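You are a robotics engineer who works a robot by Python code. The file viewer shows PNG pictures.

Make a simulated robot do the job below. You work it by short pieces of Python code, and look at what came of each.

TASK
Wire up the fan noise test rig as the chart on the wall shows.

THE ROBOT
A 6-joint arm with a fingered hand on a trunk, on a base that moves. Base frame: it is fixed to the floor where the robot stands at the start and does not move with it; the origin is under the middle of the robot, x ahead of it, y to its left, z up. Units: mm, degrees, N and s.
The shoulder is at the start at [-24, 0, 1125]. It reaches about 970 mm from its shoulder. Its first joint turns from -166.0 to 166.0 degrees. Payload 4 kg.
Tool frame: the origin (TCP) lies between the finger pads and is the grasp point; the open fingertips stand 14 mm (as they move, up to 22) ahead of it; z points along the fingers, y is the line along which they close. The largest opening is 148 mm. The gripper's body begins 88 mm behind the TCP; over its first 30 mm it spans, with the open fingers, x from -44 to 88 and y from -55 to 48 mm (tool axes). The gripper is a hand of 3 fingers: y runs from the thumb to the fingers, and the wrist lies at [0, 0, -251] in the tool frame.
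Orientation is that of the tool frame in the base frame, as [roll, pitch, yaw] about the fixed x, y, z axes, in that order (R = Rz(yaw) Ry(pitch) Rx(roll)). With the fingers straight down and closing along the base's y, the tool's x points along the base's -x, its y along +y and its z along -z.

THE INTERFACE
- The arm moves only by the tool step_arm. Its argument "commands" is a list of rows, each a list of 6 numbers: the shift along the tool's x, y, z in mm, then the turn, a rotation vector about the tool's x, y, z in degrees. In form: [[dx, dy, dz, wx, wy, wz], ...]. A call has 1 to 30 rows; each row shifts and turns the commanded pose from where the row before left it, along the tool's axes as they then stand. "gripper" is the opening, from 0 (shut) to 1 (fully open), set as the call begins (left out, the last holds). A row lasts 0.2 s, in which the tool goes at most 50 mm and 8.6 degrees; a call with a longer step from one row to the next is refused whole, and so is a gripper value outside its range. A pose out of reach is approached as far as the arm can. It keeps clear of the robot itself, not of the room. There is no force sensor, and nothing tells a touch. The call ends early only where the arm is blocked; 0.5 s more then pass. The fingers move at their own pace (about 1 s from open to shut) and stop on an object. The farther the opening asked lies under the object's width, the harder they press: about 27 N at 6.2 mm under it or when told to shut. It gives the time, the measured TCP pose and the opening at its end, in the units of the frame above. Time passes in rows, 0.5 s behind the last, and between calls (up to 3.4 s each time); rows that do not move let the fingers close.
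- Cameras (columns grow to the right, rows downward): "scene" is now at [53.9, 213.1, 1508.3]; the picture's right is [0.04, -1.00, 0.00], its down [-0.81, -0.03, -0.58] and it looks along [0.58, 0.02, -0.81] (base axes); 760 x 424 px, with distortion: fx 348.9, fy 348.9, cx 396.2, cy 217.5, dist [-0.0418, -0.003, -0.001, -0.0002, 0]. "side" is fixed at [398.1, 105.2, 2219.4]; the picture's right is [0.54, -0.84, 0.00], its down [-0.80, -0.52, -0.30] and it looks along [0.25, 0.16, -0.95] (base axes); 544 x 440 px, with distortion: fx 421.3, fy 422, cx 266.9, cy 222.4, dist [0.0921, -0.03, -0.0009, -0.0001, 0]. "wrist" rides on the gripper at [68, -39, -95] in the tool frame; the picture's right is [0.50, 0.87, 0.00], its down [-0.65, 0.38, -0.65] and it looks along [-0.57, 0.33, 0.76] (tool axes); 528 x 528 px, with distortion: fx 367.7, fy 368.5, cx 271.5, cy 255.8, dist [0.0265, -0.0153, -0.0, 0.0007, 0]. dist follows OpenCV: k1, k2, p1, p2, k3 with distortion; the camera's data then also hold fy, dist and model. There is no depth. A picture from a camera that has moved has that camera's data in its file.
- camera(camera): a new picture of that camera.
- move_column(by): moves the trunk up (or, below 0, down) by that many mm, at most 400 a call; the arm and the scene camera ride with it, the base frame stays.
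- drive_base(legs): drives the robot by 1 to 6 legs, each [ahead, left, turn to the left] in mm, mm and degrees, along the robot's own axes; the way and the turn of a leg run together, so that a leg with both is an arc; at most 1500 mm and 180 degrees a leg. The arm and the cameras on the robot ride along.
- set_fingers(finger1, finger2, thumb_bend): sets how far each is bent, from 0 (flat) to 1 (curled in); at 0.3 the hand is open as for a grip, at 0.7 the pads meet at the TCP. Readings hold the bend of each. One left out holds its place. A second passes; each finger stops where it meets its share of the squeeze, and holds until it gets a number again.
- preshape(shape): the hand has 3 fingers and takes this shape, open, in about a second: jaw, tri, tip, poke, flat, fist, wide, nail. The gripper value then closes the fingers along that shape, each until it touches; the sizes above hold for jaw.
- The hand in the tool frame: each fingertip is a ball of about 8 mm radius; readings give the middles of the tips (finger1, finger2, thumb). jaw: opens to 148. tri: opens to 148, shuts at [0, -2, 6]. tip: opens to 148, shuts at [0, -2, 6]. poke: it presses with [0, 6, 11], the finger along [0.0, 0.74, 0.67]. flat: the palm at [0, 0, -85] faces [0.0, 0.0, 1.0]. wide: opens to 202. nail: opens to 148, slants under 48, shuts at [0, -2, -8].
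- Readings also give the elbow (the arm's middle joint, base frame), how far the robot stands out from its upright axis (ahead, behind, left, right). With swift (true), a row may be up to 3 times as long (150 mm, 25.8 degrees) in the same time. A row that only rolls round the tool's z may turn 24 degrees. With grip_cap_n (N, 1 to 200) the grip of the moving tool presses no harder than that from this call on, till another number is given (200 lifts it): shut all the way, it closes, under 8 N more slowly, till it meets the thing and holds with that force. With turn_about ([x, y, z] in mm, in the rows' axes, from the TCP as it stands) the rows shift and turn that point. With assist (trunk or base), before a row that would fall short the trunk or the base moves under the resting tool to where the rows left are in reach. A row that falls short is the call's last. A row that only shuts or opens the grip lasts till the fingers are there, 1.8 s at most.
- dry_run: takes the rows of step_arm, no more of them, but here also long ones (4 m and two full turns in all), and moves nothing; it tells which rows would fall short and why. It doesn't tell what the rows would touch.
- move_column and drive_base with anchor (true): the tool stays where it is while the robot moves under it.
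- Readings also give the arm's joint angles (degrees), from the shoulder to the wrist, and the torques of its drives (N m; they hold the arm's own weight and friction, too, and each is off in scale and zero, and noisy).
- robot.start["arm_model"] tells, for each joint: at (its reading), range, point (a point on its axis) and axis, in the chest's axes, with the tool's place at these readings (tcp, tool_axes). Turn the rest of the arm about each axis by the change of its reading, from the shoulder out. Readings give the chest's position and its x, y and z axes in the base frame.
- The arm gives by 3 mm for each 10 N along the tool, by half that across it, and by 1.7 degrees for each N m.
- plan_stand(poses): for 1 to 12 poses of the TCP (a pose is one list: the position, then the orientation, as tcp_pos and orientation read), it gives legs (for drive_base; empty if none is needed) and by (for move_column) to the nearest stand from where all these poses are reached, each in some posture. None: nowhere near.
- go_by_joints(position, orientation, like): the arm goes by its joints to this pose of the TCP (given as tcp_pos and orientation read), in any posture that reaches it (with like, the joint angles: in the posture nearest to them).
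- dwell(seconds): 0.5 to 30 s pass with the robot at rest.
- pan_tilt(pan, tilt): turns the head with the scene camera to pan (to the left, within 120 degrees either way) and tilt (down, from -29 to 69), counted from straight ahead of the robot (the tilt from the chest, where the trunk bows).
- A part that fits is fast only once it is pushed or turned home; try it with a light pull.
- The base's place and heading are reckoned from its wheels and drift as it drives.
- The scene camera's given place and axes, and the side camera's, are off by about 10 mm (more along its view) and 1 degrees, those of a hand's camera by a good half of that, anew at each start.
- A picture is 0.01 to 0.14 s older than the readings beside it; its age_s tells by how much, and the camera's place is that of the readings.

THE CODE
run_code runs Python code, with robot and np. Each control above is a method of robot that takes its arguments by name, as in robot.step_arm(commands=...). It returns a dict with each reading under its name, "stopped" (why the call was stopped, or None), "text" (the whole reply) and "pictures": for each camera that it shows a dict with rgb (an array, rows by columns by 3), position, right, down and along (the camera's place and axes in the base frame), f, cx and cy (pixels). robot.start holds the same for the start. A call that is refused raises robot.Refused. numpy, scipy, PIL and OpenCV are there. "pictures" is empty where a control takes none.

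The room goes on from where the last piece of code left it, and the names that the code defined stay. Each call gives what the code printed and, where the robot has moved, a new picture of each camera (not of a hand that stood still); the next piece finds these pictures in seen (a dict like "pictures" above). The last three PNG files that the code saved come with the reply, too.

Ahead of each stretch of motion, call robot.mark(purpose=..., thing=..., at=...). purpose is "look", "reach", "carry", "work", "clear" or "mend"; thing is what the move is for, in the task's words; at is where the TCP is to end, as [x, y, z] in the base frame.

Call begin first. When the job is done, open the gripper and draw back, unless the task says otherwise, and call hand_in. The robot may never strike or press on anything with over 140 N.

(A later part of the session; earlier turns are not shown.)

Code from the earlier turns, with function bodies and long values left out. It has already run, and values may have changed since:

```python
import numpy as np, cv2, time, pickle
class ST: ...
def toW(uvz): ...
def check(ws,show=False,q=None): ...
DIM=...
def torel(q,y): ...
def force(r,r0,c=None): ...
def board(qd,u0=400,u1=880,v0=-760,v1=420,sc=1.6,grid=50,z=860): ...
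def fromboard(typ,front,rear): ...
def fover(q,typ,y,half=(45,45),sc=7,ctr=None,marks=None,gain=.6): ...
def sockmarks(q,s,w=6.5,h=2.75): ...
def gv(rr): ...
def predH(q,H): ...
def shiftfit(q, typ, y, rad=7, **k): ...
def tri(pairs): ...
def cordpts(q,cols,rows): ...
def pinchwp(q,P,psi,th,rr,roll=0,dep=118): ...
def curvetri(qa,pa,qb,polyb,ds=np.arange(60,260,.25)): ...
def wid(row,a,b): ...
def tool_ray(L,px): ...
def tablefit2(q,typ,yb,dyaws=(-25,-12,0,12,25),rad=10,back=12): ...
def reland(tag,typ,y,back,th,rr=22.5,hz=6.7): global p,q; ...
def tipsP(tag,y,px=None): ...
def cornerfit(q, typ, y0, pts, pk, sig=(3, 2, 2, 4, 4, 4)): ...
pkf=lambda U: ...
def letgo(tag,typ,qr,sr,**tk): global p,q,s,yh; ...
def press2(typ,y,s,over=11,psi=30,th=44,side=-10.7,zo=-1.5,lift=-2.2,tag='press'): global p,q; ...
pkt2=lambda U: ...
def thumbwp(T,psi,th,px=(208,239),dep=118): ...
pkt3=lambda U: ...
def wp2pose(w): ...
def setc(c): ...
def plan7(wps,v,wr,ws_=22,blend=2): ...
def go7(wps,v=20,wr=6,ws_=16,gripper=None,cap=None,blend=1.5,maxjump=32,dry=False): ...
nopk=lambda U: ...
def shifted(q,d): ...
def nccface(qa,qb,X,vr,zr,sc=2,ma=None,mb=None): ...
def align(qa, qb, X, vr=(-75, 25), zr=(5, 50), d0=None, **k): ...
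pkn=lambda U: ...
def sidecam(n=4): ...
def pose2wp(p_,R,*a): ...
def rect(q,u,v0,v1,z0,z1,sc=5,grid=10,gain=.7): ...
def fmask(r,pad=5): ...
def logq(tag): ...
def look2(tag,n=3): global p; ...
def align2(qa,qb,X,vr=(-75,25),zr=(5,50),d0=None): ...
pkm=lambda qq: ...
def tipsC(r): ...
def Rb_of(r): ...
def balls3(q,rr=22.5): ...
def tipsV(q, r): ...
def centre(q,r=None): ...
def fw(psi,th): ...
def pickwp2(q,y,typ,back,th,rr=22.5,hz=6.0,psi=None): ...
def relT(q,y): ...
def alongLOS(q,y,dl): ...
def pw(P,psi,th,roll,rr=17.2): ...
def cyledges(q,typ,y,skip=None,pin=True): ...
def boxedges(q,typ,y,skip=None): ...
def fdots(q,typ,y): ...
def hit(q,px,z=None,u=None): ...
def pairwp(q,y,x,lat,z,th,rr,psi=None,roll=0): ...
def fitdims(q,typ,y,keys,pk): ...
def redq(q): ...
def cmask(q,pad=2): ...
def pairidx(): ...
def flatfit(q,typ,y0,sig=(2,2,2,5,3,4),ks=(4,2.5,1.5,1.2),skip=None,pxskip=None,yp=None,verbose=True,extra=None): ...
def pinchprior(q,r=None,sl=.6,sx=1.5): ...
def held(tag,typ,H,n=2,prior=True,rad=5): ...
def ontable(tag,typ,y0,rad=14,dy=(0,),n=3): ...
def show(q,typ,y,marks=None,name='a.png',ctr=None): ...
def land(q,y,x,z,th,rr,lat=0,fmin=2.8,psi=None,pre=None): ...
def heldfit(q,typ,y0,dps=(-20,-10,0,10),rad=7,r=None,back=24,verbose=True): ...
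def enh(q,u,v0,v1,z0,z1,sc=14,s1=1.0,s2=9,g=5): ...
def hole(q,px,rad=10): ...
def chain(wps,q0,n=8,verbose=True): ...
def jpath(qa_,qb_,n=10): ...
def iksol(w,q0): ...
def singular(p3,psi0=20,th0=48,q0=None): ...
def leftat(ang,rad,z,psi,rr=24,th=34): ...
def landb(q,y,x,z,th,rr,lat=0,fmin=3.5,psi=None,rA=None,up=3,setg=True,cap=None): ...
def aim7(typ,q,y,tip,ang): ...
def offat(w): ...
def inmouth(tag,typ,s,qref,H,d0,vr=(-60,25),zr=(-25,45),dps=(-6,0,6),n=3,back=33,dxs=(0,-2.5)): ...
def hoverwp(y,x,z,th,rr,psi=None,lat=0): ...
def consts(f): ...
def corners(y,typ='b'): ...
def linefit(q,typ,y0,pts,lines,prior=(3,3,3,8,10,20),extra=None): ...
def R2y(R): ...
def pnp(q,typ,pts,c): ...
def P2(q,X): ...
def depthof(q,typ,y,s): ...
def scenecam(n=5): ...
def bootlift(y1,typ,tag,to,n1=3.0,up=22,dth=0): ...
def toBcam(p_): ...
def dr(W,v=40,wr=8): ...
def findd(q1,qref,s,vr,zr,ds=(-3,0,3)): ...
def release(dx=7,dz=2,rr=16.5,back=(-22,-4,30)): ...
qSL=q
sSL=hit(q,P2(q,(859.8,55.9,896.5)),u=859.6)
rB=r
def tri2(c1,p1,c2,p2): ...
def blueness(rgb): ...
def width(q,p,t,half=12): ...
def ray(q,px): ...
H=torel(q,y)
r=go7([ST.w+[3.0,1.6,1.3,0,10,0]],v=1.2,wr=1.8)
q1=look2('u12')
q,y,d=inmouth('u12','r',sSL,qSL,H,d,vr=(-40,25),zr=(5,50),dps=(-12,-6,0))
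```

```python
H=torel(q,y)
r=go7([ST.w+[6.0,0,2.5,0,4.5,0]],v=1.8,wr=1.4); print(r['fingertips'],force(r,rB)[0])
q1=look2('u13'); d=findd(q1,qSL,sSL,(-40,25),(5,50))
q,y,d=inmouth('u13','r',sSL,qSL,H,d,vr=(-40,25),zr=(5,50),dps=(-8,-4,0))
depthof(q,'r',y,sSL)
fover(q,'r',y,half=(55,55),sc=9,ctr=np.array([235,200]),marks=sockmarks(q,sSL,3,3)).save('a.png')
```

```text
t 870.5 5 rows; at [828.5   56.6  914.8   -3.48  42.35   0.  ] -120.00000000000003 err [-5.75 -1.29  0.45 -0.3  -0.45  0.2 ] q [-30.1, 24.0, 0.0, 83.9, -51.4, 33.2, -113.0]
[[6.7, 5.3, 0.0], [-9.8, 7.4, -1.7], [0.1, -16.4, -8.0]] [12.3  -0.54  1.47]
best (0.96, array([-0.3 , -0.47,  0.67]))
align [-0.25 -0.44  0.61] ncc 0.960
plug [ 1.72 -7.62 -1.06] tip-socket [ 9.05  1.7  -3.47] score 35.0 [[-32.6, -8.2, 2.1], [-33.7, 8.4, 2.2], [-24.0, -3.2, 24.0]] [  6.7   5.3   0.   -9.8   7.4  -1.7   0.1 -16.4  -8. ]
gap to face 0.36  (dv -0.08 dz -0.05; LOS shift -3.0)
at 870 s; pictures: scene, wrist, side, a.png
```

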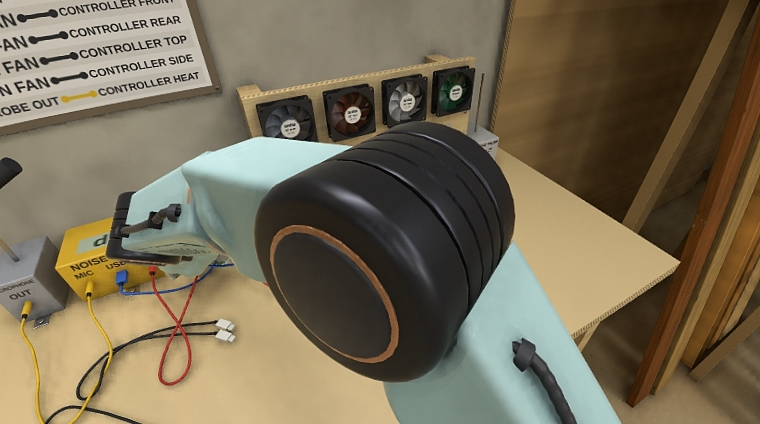

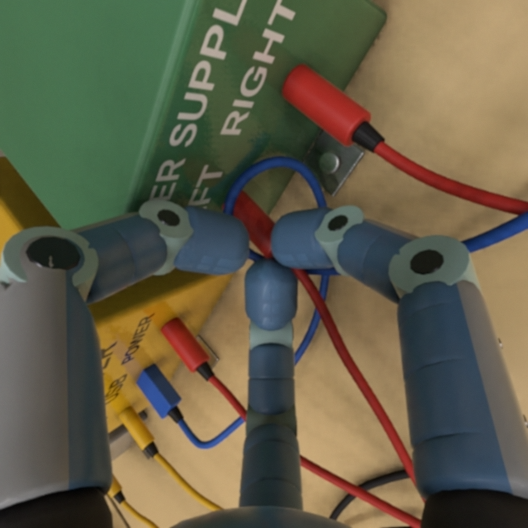

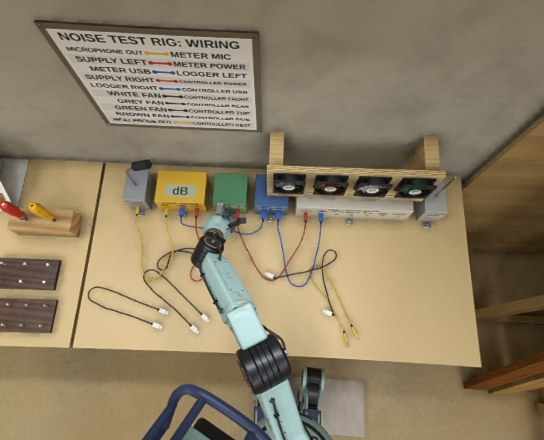

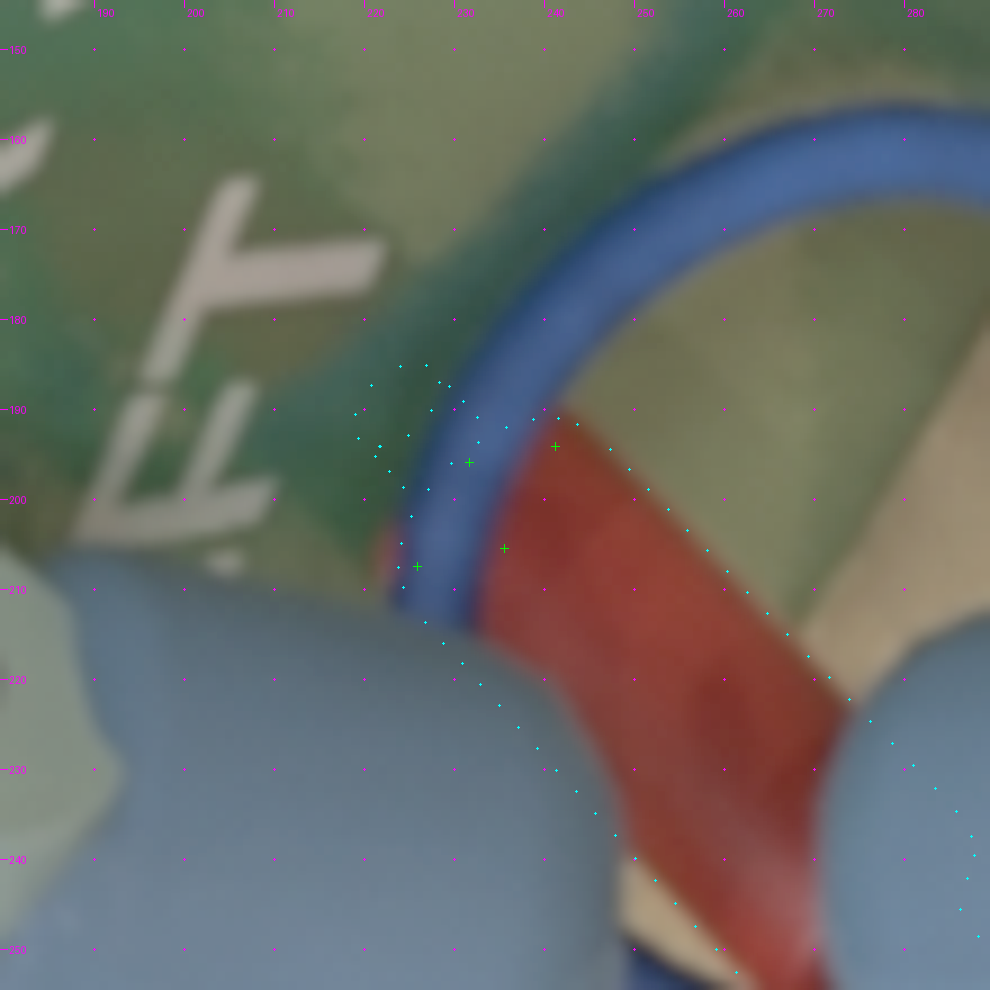

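```python
ST.thing="second red cable's plug in SUPPLY LEFT"
r=release()
q1=look2('u14'); d=findd(q1,qSL,sSL,(-40,25),(5,50)); qs=shifted(q1,d)
y=flatfit(redq(qs),'r',np.r_[sSL,-.6,0,0],sig=(3,.4,.4,2,2,2),ks=(2,1.5,1.2),pxskip=pkm(qs) if False else None); print(np.round(y[:3]-sSL,2))
show(qs,'r',np.r_[sSL,-.6,0,0])
qd=sidecam(4); board(qd,410,880,-700,-60,2.8,50).save('b.png')
```

```text
t 871.6 4 rows; at [821.5   56.6  912.8   -3.48  42.35   0.  ] -120.00000000000003 err [-1.29 -1.43  0.84 -0.3  -0.25  0.3 ] q [-30.3, 23.5, 0.0, 85.1, -52.9, 32.7, -111.3]
[2.59 0.07 1.  ]
t 872.3 [ -8.42  17.22 -11.    18.48  -0.39 -10.6   -8.29 -14.15  -8.  ]
t 874.0 7 rows; at [799.5   52.6  942.8   -3.48  42.35   0.  ] -120.00000000000003 err [-1.19  0.59  1.84 -0.2  -0.25  0.3 ] q [-31.5, 18.7, 0.0, 88.2, -51.6, 34.6, -112.4]
best (0.963, array([-0.48, -0.66,  0.23]))
flat [860.55  55.75 896.76  -1.6   -0.24   0.  ] +- [0.29 0.19 0.32 0.89 1.48 2.  ] n 58 med 0.08
[ 0.95 -0.01  0.05]
at 874 s; pictures: scene, wrist, side, a.png, b.png
```

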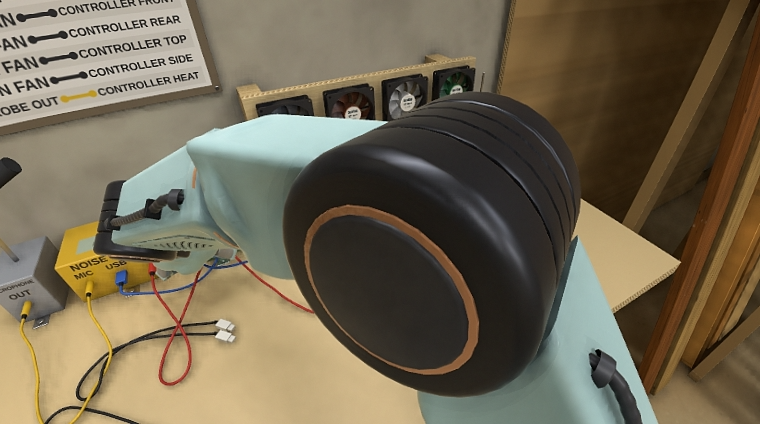

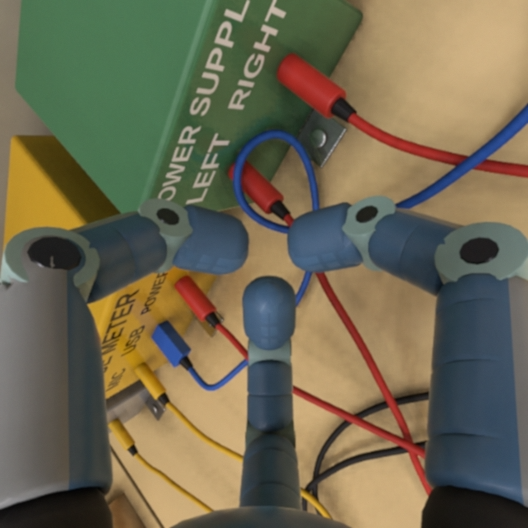

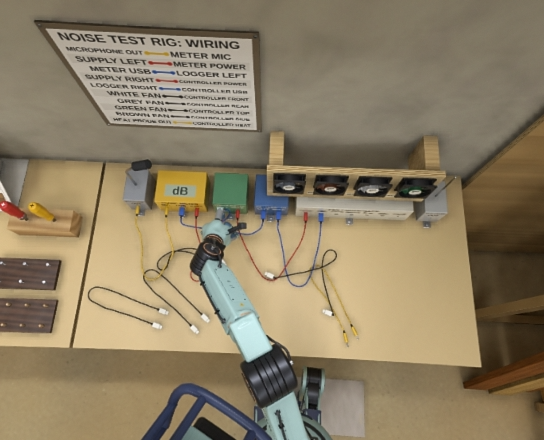

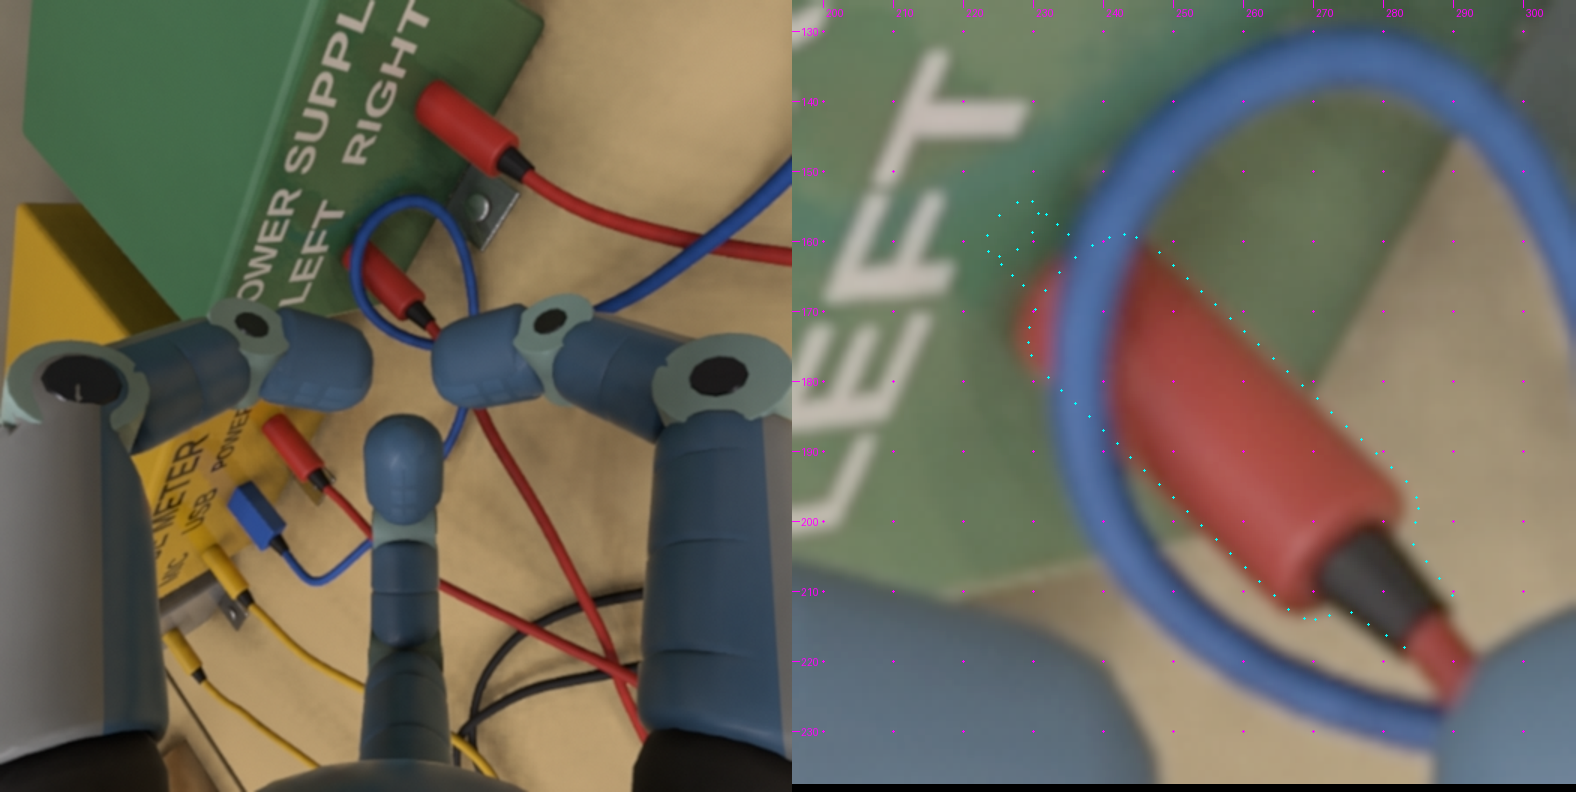

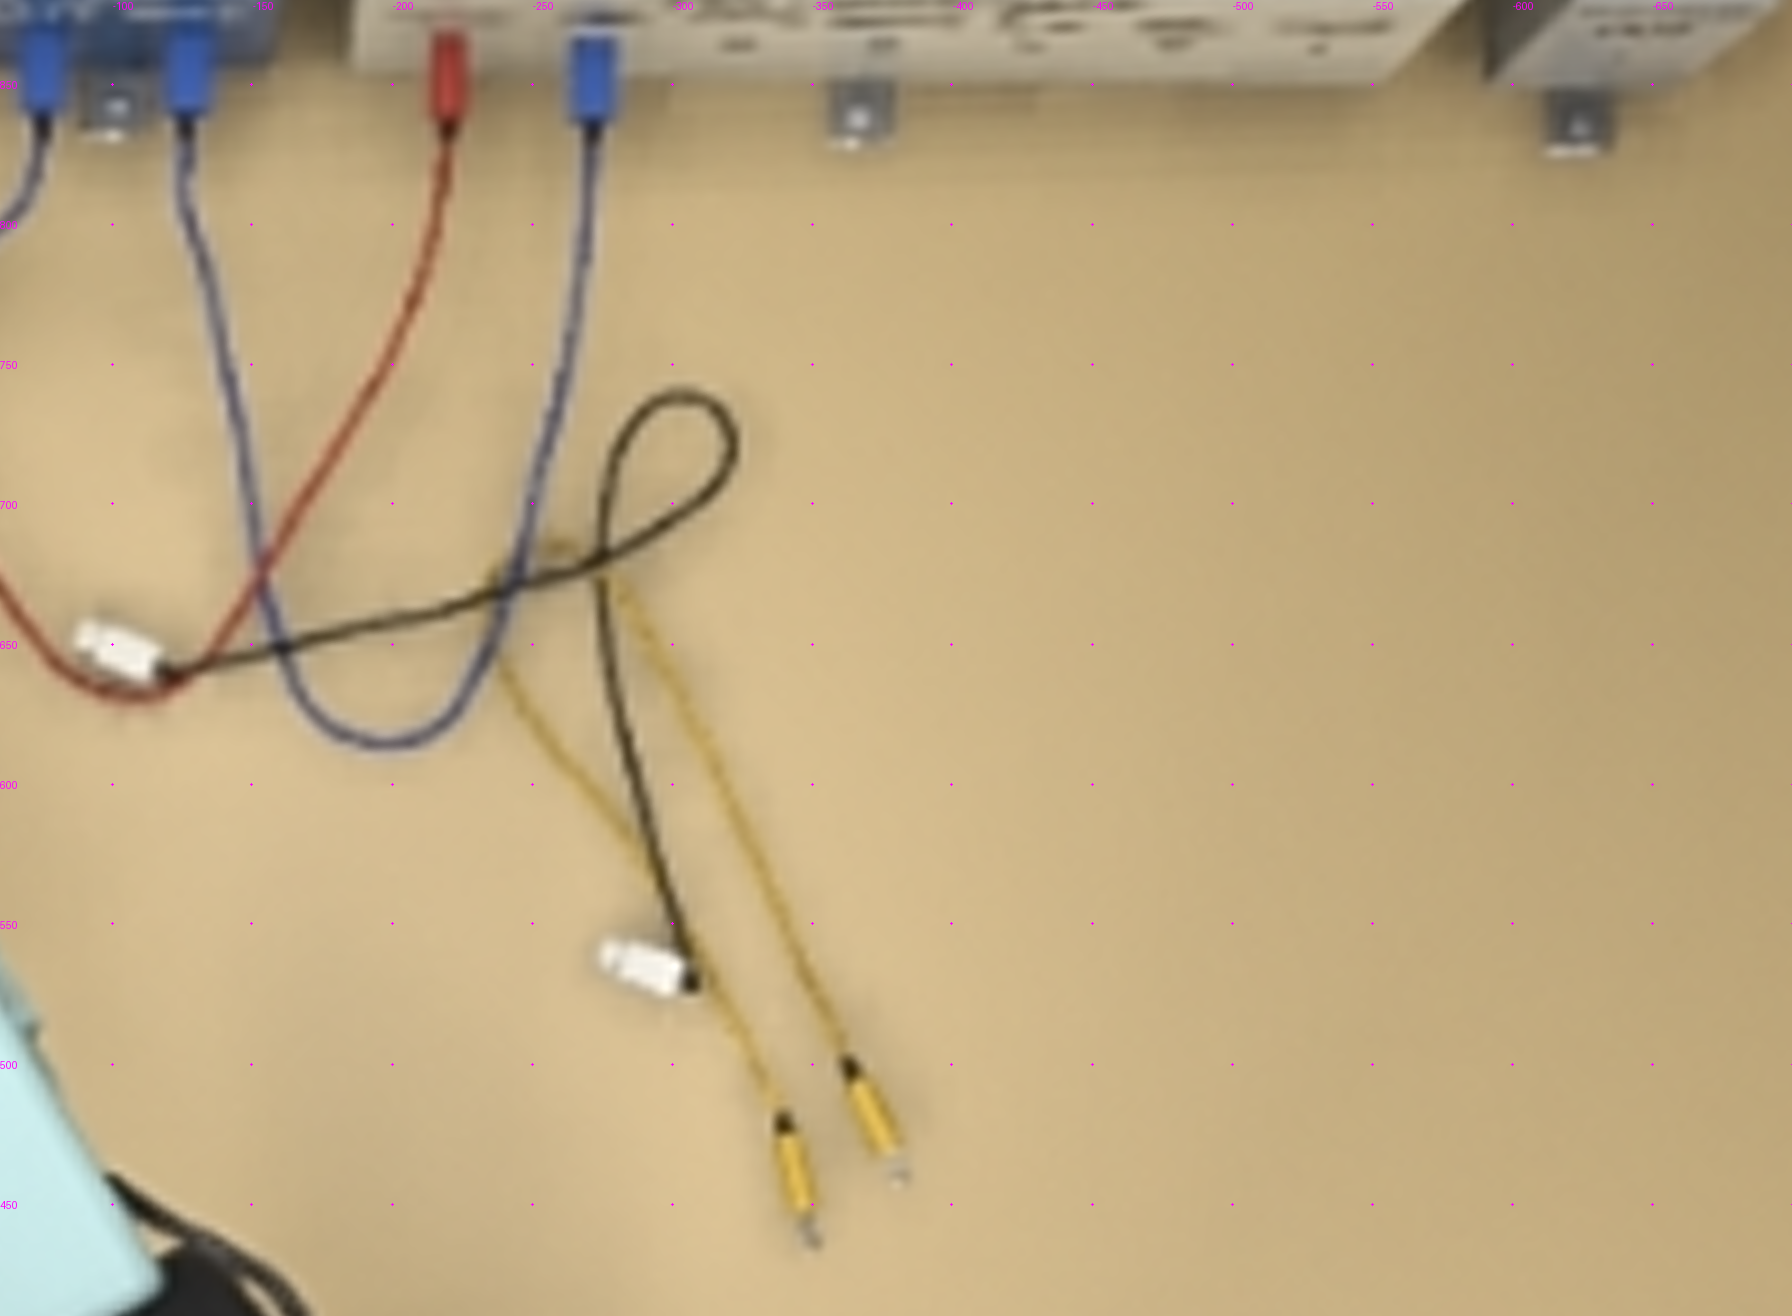

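```python
print([ (j.get('range')) for j in robot.start['arm_model']['joints']] if isinstance(robot.start['arm_model'],dict) and 'joints' in robot.start['arm_model'] else robot.start['arm_model'])
DIM['y']['usepin']=True; DIM['y']['rr']=0.8
yR=fromboard('y',(470,-378.5),(495,-365.5)); print(yR)
hU=hoverwp(yR,-35.5,20,31,16.5); print(np.round(hU,1))
W=[np.array((725,-70,985,-55,36,0.)),np.array((590,-270,950,-118,32,0.)),hU]
P=dr(W,24,6.5); c=check(P); print(np.round(np.array(c[2])[::4]).astype(int))
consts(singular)
for p3 in [(680,-500,960),(700,-480,950),(650,-520,950)]:
    S,qs_=singular(np.array(p3,float),psi0=-25,th0=45,q0=c[2][-1]); print(np.round(S,1),np.round(qs_))
```

```text
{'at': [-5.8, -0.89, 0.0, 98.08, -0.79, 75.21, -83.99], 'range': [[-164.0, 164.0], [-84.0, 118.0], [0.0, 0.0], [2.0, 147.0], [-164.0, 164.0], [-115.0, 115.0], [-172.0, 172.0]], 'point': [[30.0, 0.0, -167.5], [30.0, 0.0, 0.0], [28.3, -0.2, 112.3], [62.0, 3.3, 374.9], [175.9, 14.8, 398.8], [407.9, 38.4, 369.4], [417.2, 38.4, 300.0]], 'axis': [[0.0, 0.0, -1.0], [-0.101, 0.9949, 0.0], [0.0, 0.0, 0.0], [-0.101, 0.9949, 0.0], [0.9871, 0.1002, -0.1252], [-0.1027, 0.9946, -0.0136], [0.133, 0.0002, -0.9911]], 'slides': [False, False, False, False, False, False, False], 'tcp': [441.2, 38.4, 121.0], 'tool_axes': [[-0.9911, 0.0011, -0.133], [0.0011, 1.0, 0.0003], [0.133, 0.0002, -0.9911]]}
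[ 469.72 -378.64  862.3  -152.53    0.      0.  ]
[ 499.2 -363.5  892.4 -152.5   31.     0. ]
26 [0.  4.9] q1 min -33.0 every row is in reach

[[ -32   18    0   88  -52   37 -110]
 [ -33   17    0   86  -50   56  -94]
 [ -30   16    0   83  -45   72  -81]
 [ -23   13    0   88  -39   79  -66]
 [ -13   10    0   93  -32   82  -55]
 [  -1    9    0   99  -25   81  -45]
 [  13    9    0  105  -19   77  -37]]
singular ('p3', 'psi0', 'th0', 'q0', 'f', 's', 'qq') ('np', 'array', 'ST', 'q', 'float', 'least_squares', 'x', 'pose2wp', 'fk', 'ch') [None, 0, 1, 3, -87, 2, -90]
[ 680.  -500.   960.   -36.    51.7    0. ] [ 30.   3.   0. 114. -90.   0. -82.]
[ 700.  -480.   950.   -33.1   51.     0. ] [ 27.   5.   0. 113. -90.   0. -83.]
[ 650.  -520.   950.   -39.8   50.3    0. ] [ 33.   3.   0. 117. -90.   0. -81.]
at 874 s; pictures: scene, wrist, side
```

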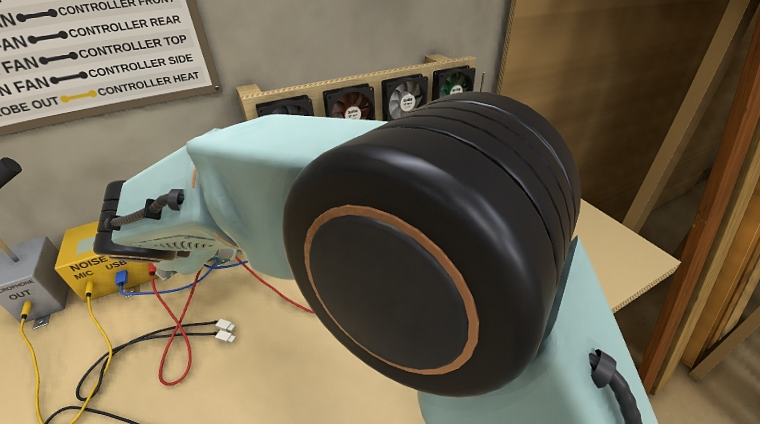

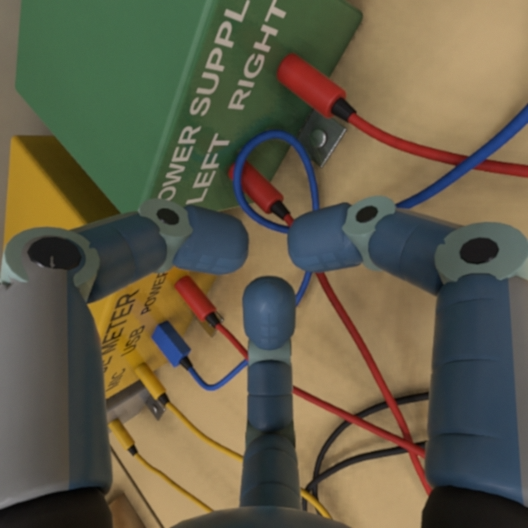

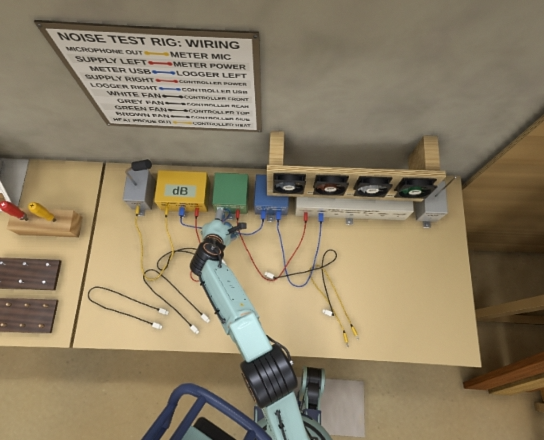

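```python
ST.thing="second yellow cable's right plug (for CONTROLLER HEAT)"
robot.mark(purpose="reach", thing=ST.thing, at=list(np.round(toW(hU[:3]),0)))
r=go7(W,v=24,wr=6.5,gripper=gv(16.5),cap=14); rA=r
q,y=ontable('v1','y',yR,dy=(-6,0,6))
show(q,'y',y)
```

```text
t 879.6 26 rows; at [ 499.24 -363.49  892.36 -152.53   31.      0.  ] -120.00000000000003 err [-2.51 -0.95 -0.09  0.15 -0.1  -0.1 ] q [14.9, 9.1, 0.0, 106.0, -18.3, 76.5, -36.3]
flat [ 468.2  -379.97  861.35 -153.11   -0.07   -0.  ] +- [0.09 0.73 1.09 0.37 0.5  1.  ] n 62 med 0.06
tips in plug frame [[-35.8, -15.9, 21.7], [-36.7, 14.2, 20.6], [-15.1, -0.3, 33.4]]
at 880 s; pictures: scene, wrist, side, a.png
```

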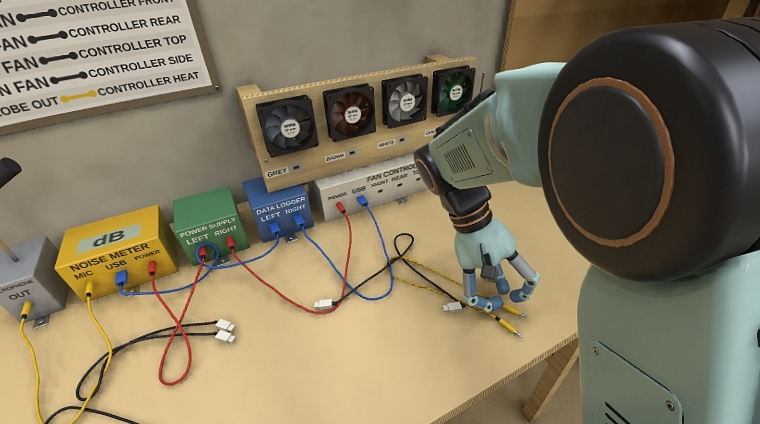

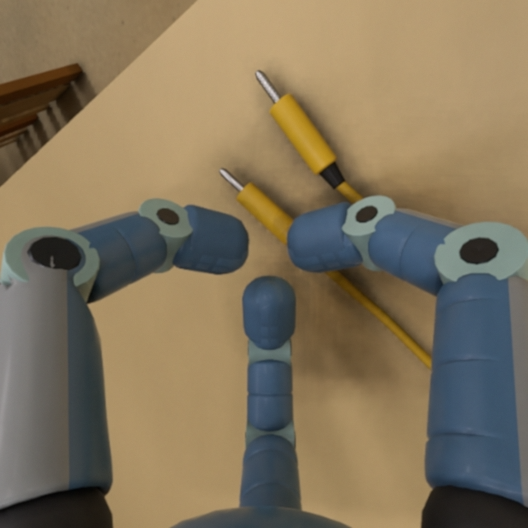

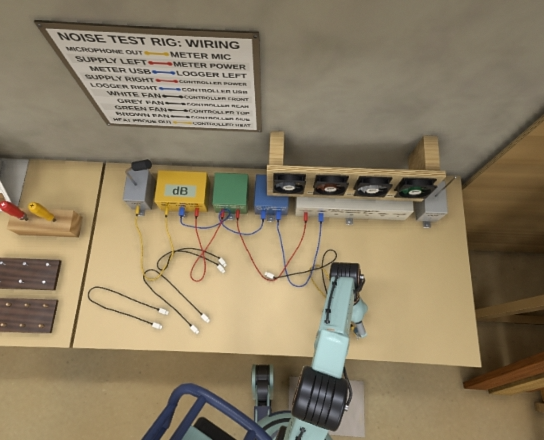

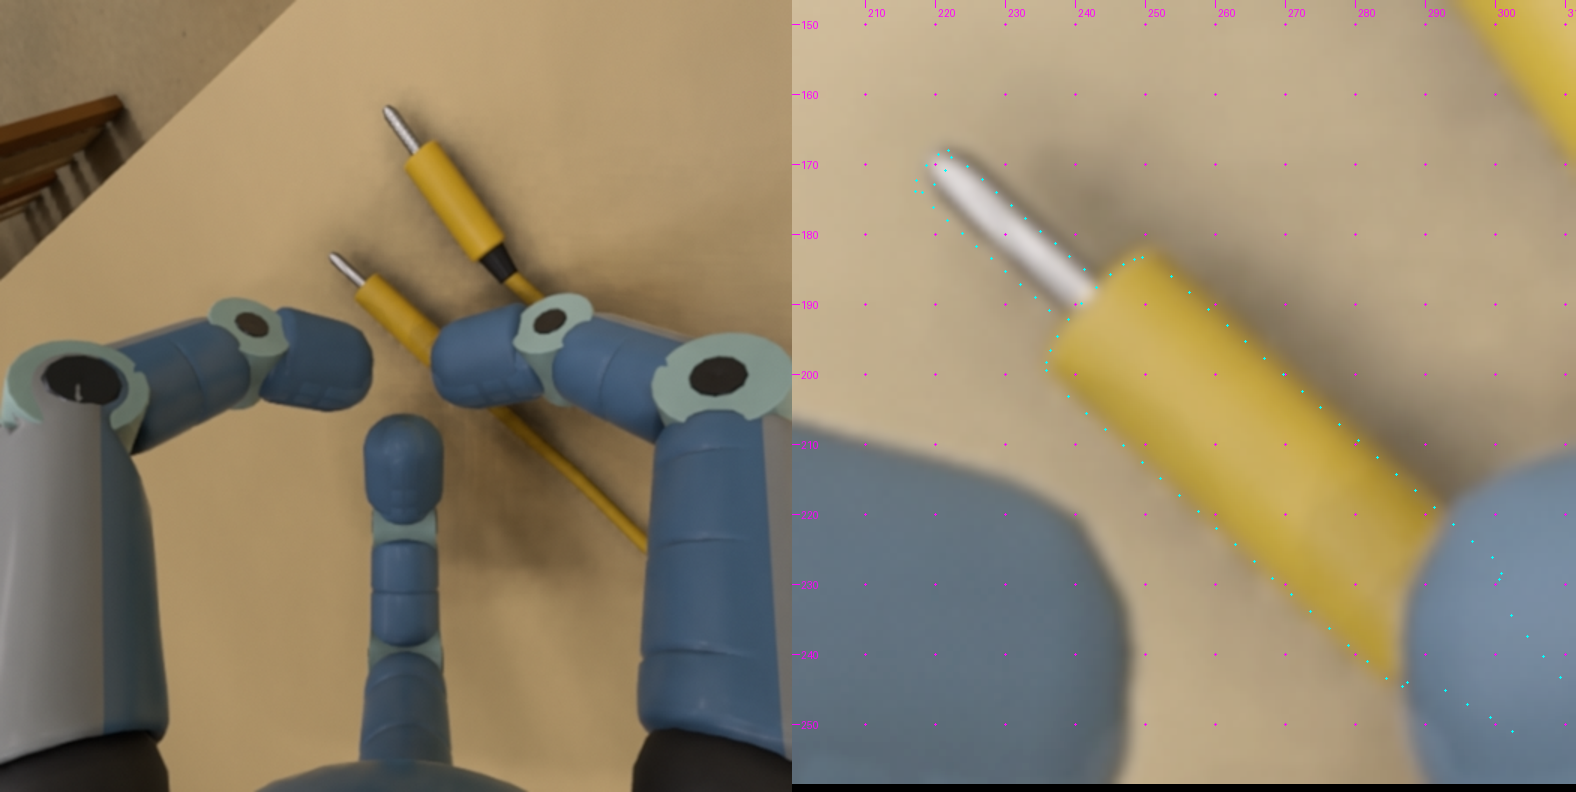

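```python
out=landb(q,y,-35.5,0.3,31,16.5,cap=14,setg=False,rA=rA,fmin=3.0)
q1,y1=ontable('v2','y',y,rad=4)
show(q1,'y',y1)
```

```text
t 881.1 6 rows; at [ 498.83 -364.18  871.87 -153.11   31.      0.  ] -120.00000000000003 err [-0.43 -0.84  1.31  0.23 -0.2  -0.2 ] q [15.0, 10.9, 0.0, 106.8, -18.1, 74.1, -35.3]
[-0.36 -0.56 -5.04] [ 14.3   6.6 -10.1 -14.7   8.6  -8.    0.1 -16.4  -8. ]
flat [ 468.26 -379.18  860.54 -153.26   -0.21    0.  ] +- [0.08 0.4  0.55 0.39 0.5  1.  ] n 57 med 0.22
tips in plug frame [[-36.4, -13.7, 4.5], [-37.2, 15.3, 1.5], [-15.7, 0.6, 14.5]]
at 881 s; pictures: scene, wrist, side, a.png
```

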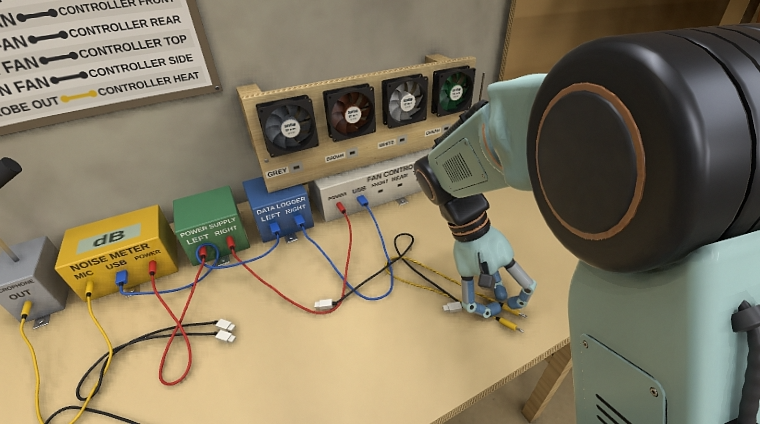

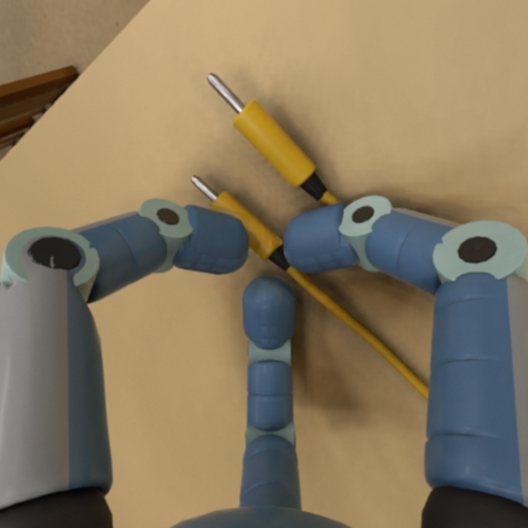

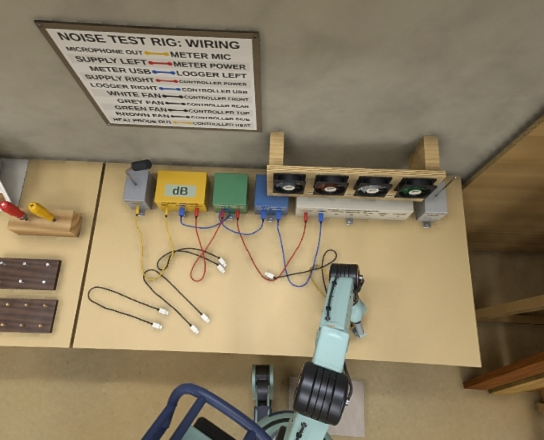

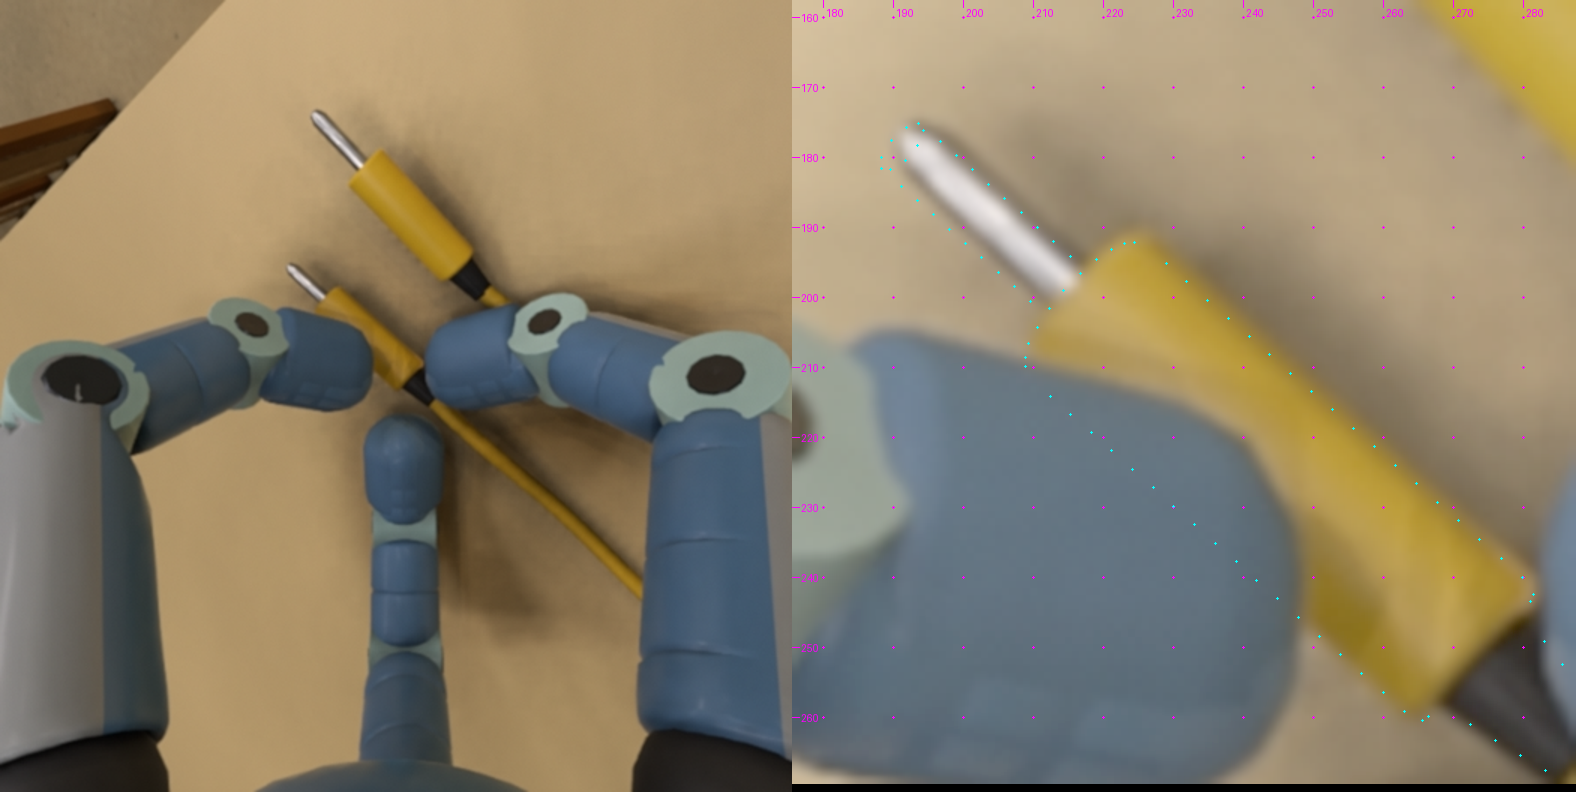

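```python
r=robot.set_fingers(finger1=.82,finger2=.82); ST.r=r; print(r['fingertips'],force(r,rA)[0])
q2=look2('v3'); y2=shiftfit(q2,'y',y1,rad=7,sig=(3,3,2,6,5,1)); relT(q2,y2); show(q2,'y',y2)
```

```text
[[8.1, 3.4, -4.0], [-7.6, 3.4, -4.1], [0.1, -16.4, -8.0]] [-1.23 -1.26 -6.9 ]
flat [ 465.68 -386.61  854.59 -156.92    4.79   -0.  ] +- [0.18 1.   1.38 3.06 4.37 1.  ] n 49 med 0.36
tips in plug frame [[-34.2, -16.3, 11.7], [-35.4, -0.7, 11.8], [-18.8, -7.2, 24.0]]
at 883 s; pictures: scene, wrist, side, a.png
```

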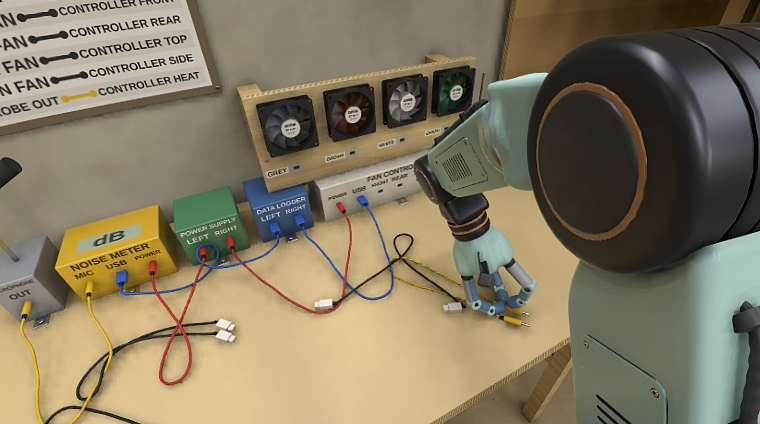

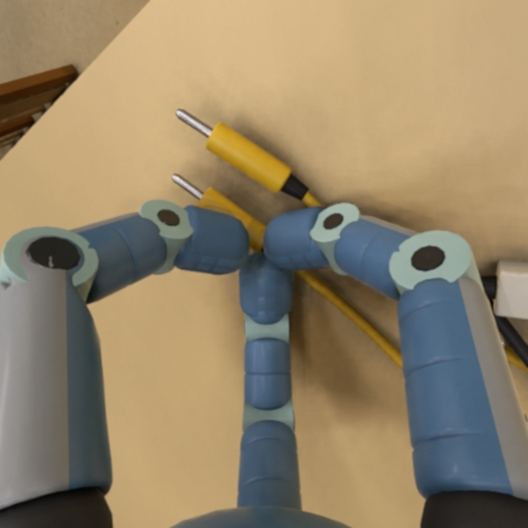

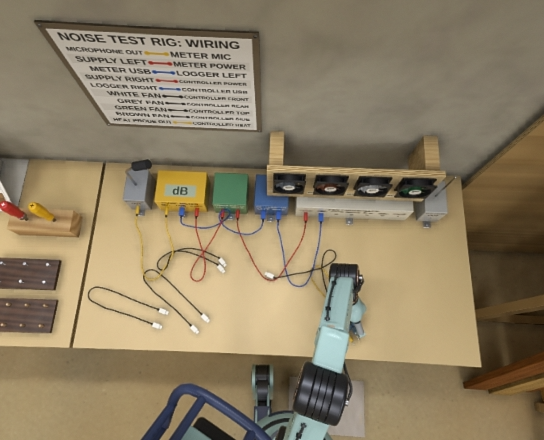

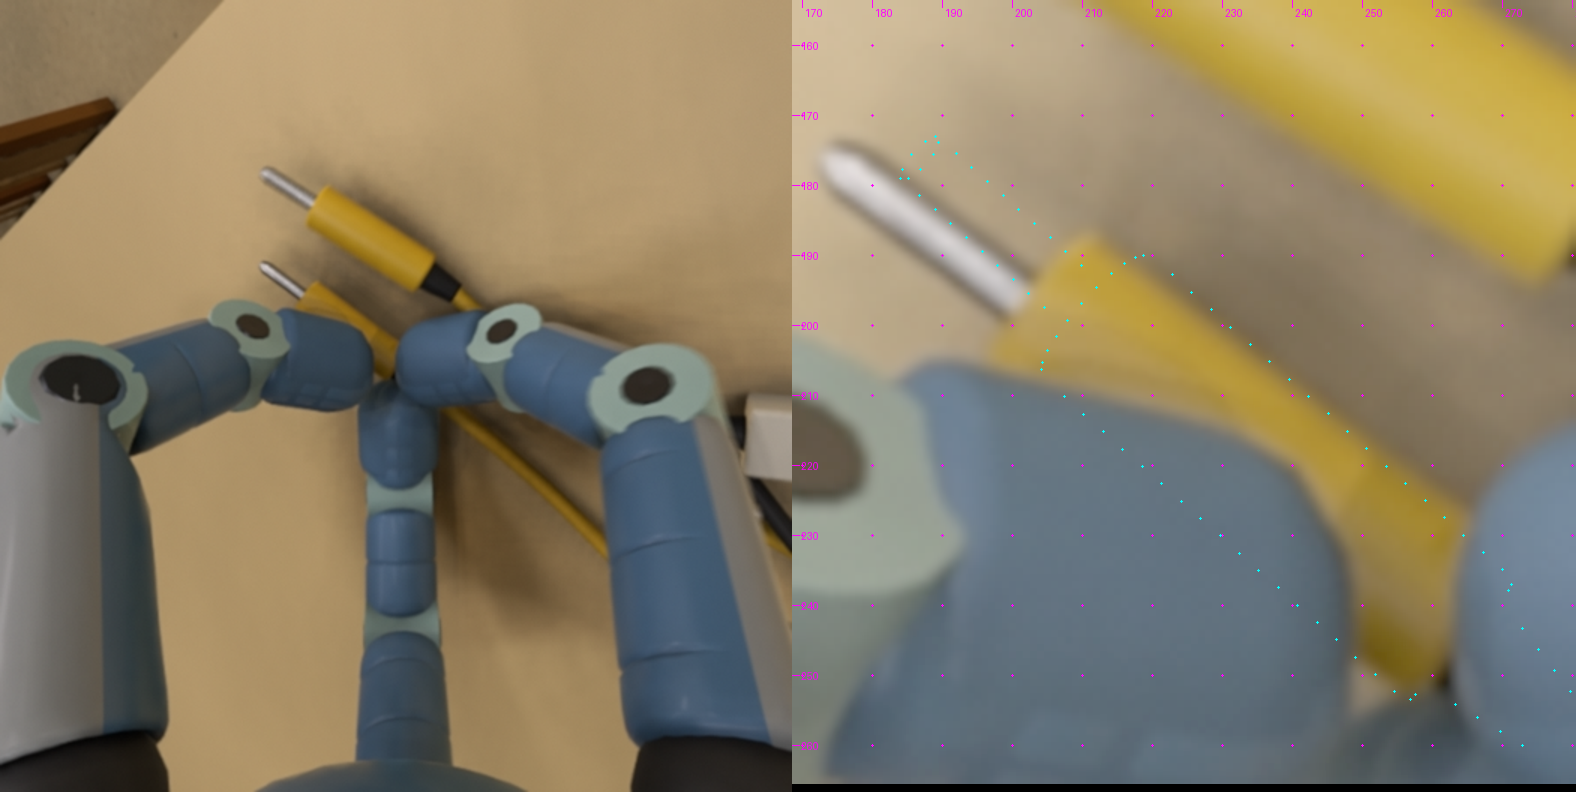

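```python
A=hit(q2,(203,197),z=860.6); B=hit(q2,(174.5,176),z=860.6); dd=B-A
y2=np.r_[A,np.degrees(np.arctan2(dd[1],dd[0])),0,0]; y2=flatfit(q2,'y',y2,sig=(3,3,1,5,3,1),ks=(2,1.5,1.2)); relT(q2,y2); H=torel(q2,y2)
robot.mark(purpose="carry", thing=ST.thing, at=list(np.round(toW(np.array([815,-519,905.])),0)))
w0=ST.w.copy()
r=go7([w0+[0,0,3,0,0,0]],v=0.9,blend=0.5); print(r['fingertips'])
r=go7([w0+[0,0,8,0,0,0]],v=1.6,blend=0.5); print(r['fingertips'])
r=go7([w0+[0,0,20,0,0,0]],v=4.5); print(r['fingertips'])
q=look2('v4')
y=heldfit(q,'y',predH(q,H),dps=(-16,-8,0,8),rad=7,back=33); y=y[0] if isinstance(y,tuple) else y
show(q,'y',y)
```

```text
flat [ 464.34 -386.21  858.61 -148.77    0.28   -0.  ] +- [0.15 0.56 0.72 1.42 2.17 1.  ] n 54 med 0.21
tips in plug frame [[-37.9, -10.1, 5.0], [-36.9, 5.5, 5.0], [-22.4, -3.1, 18.4]]
t 884.1 5 rows; at [ 498.83 -364.18  874.87 -153.11   31.      0.  ] -120.00000000000003 err [-0.35 -0.28  1.21  0.43 -0.2  -0.1 ] q [14.9, 10.6, 0.0, 106.7, -18.2, 74.5, -35.3]
[[6.3, 3.8, -1.9], [-7.3, 4.0, -2.5], [0.1, -16.4, -8.0]]
t 885.4 5 rows; at [ 498.83 -364.18  879.87 -153.11   31.      0.  ] -120.00000000000003 err [-1.44  0.03 -0.5   0.43 -0.1  -0.1 ] q [14.9, 10.3, 0.0, 106.6, -18.2, 74.9, -35.4]
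[[5.7, 6.4, -0.4], [-8.3, 4.8, -0.1], [0.1, -16.4, -8.0]]
t 886.7 4 rows; at [ 498.83 -364.18  891.87 -153.11   31.      0.  ] -120.00000000000003 err [-1.53  1.25  0.3   0.43 -0.1  -0.1 ] q [14.9, 9.3, 0.0, 105.8, -18.1, 76.6, -35.9]
[[5.9, 7.8, -1.9], [-7.7, 6.0, -0.2], [0.1, -16.4, -8.0]]
flat [ 462.69 -379.24  873.48 -154.74    1.08   -0.1 ] +- [0.12 0.57 0.8  1.25 1.92 3.  ] n 56 med 0.28
score 36.3 [[-37.1, -6.6, 3.5], [-35.2, 7.1, 2.9], [-19.4, -0.2, 20.8]] th_eff 29.9
at 887 s; pictures: scene, wrist, side, a.png
```

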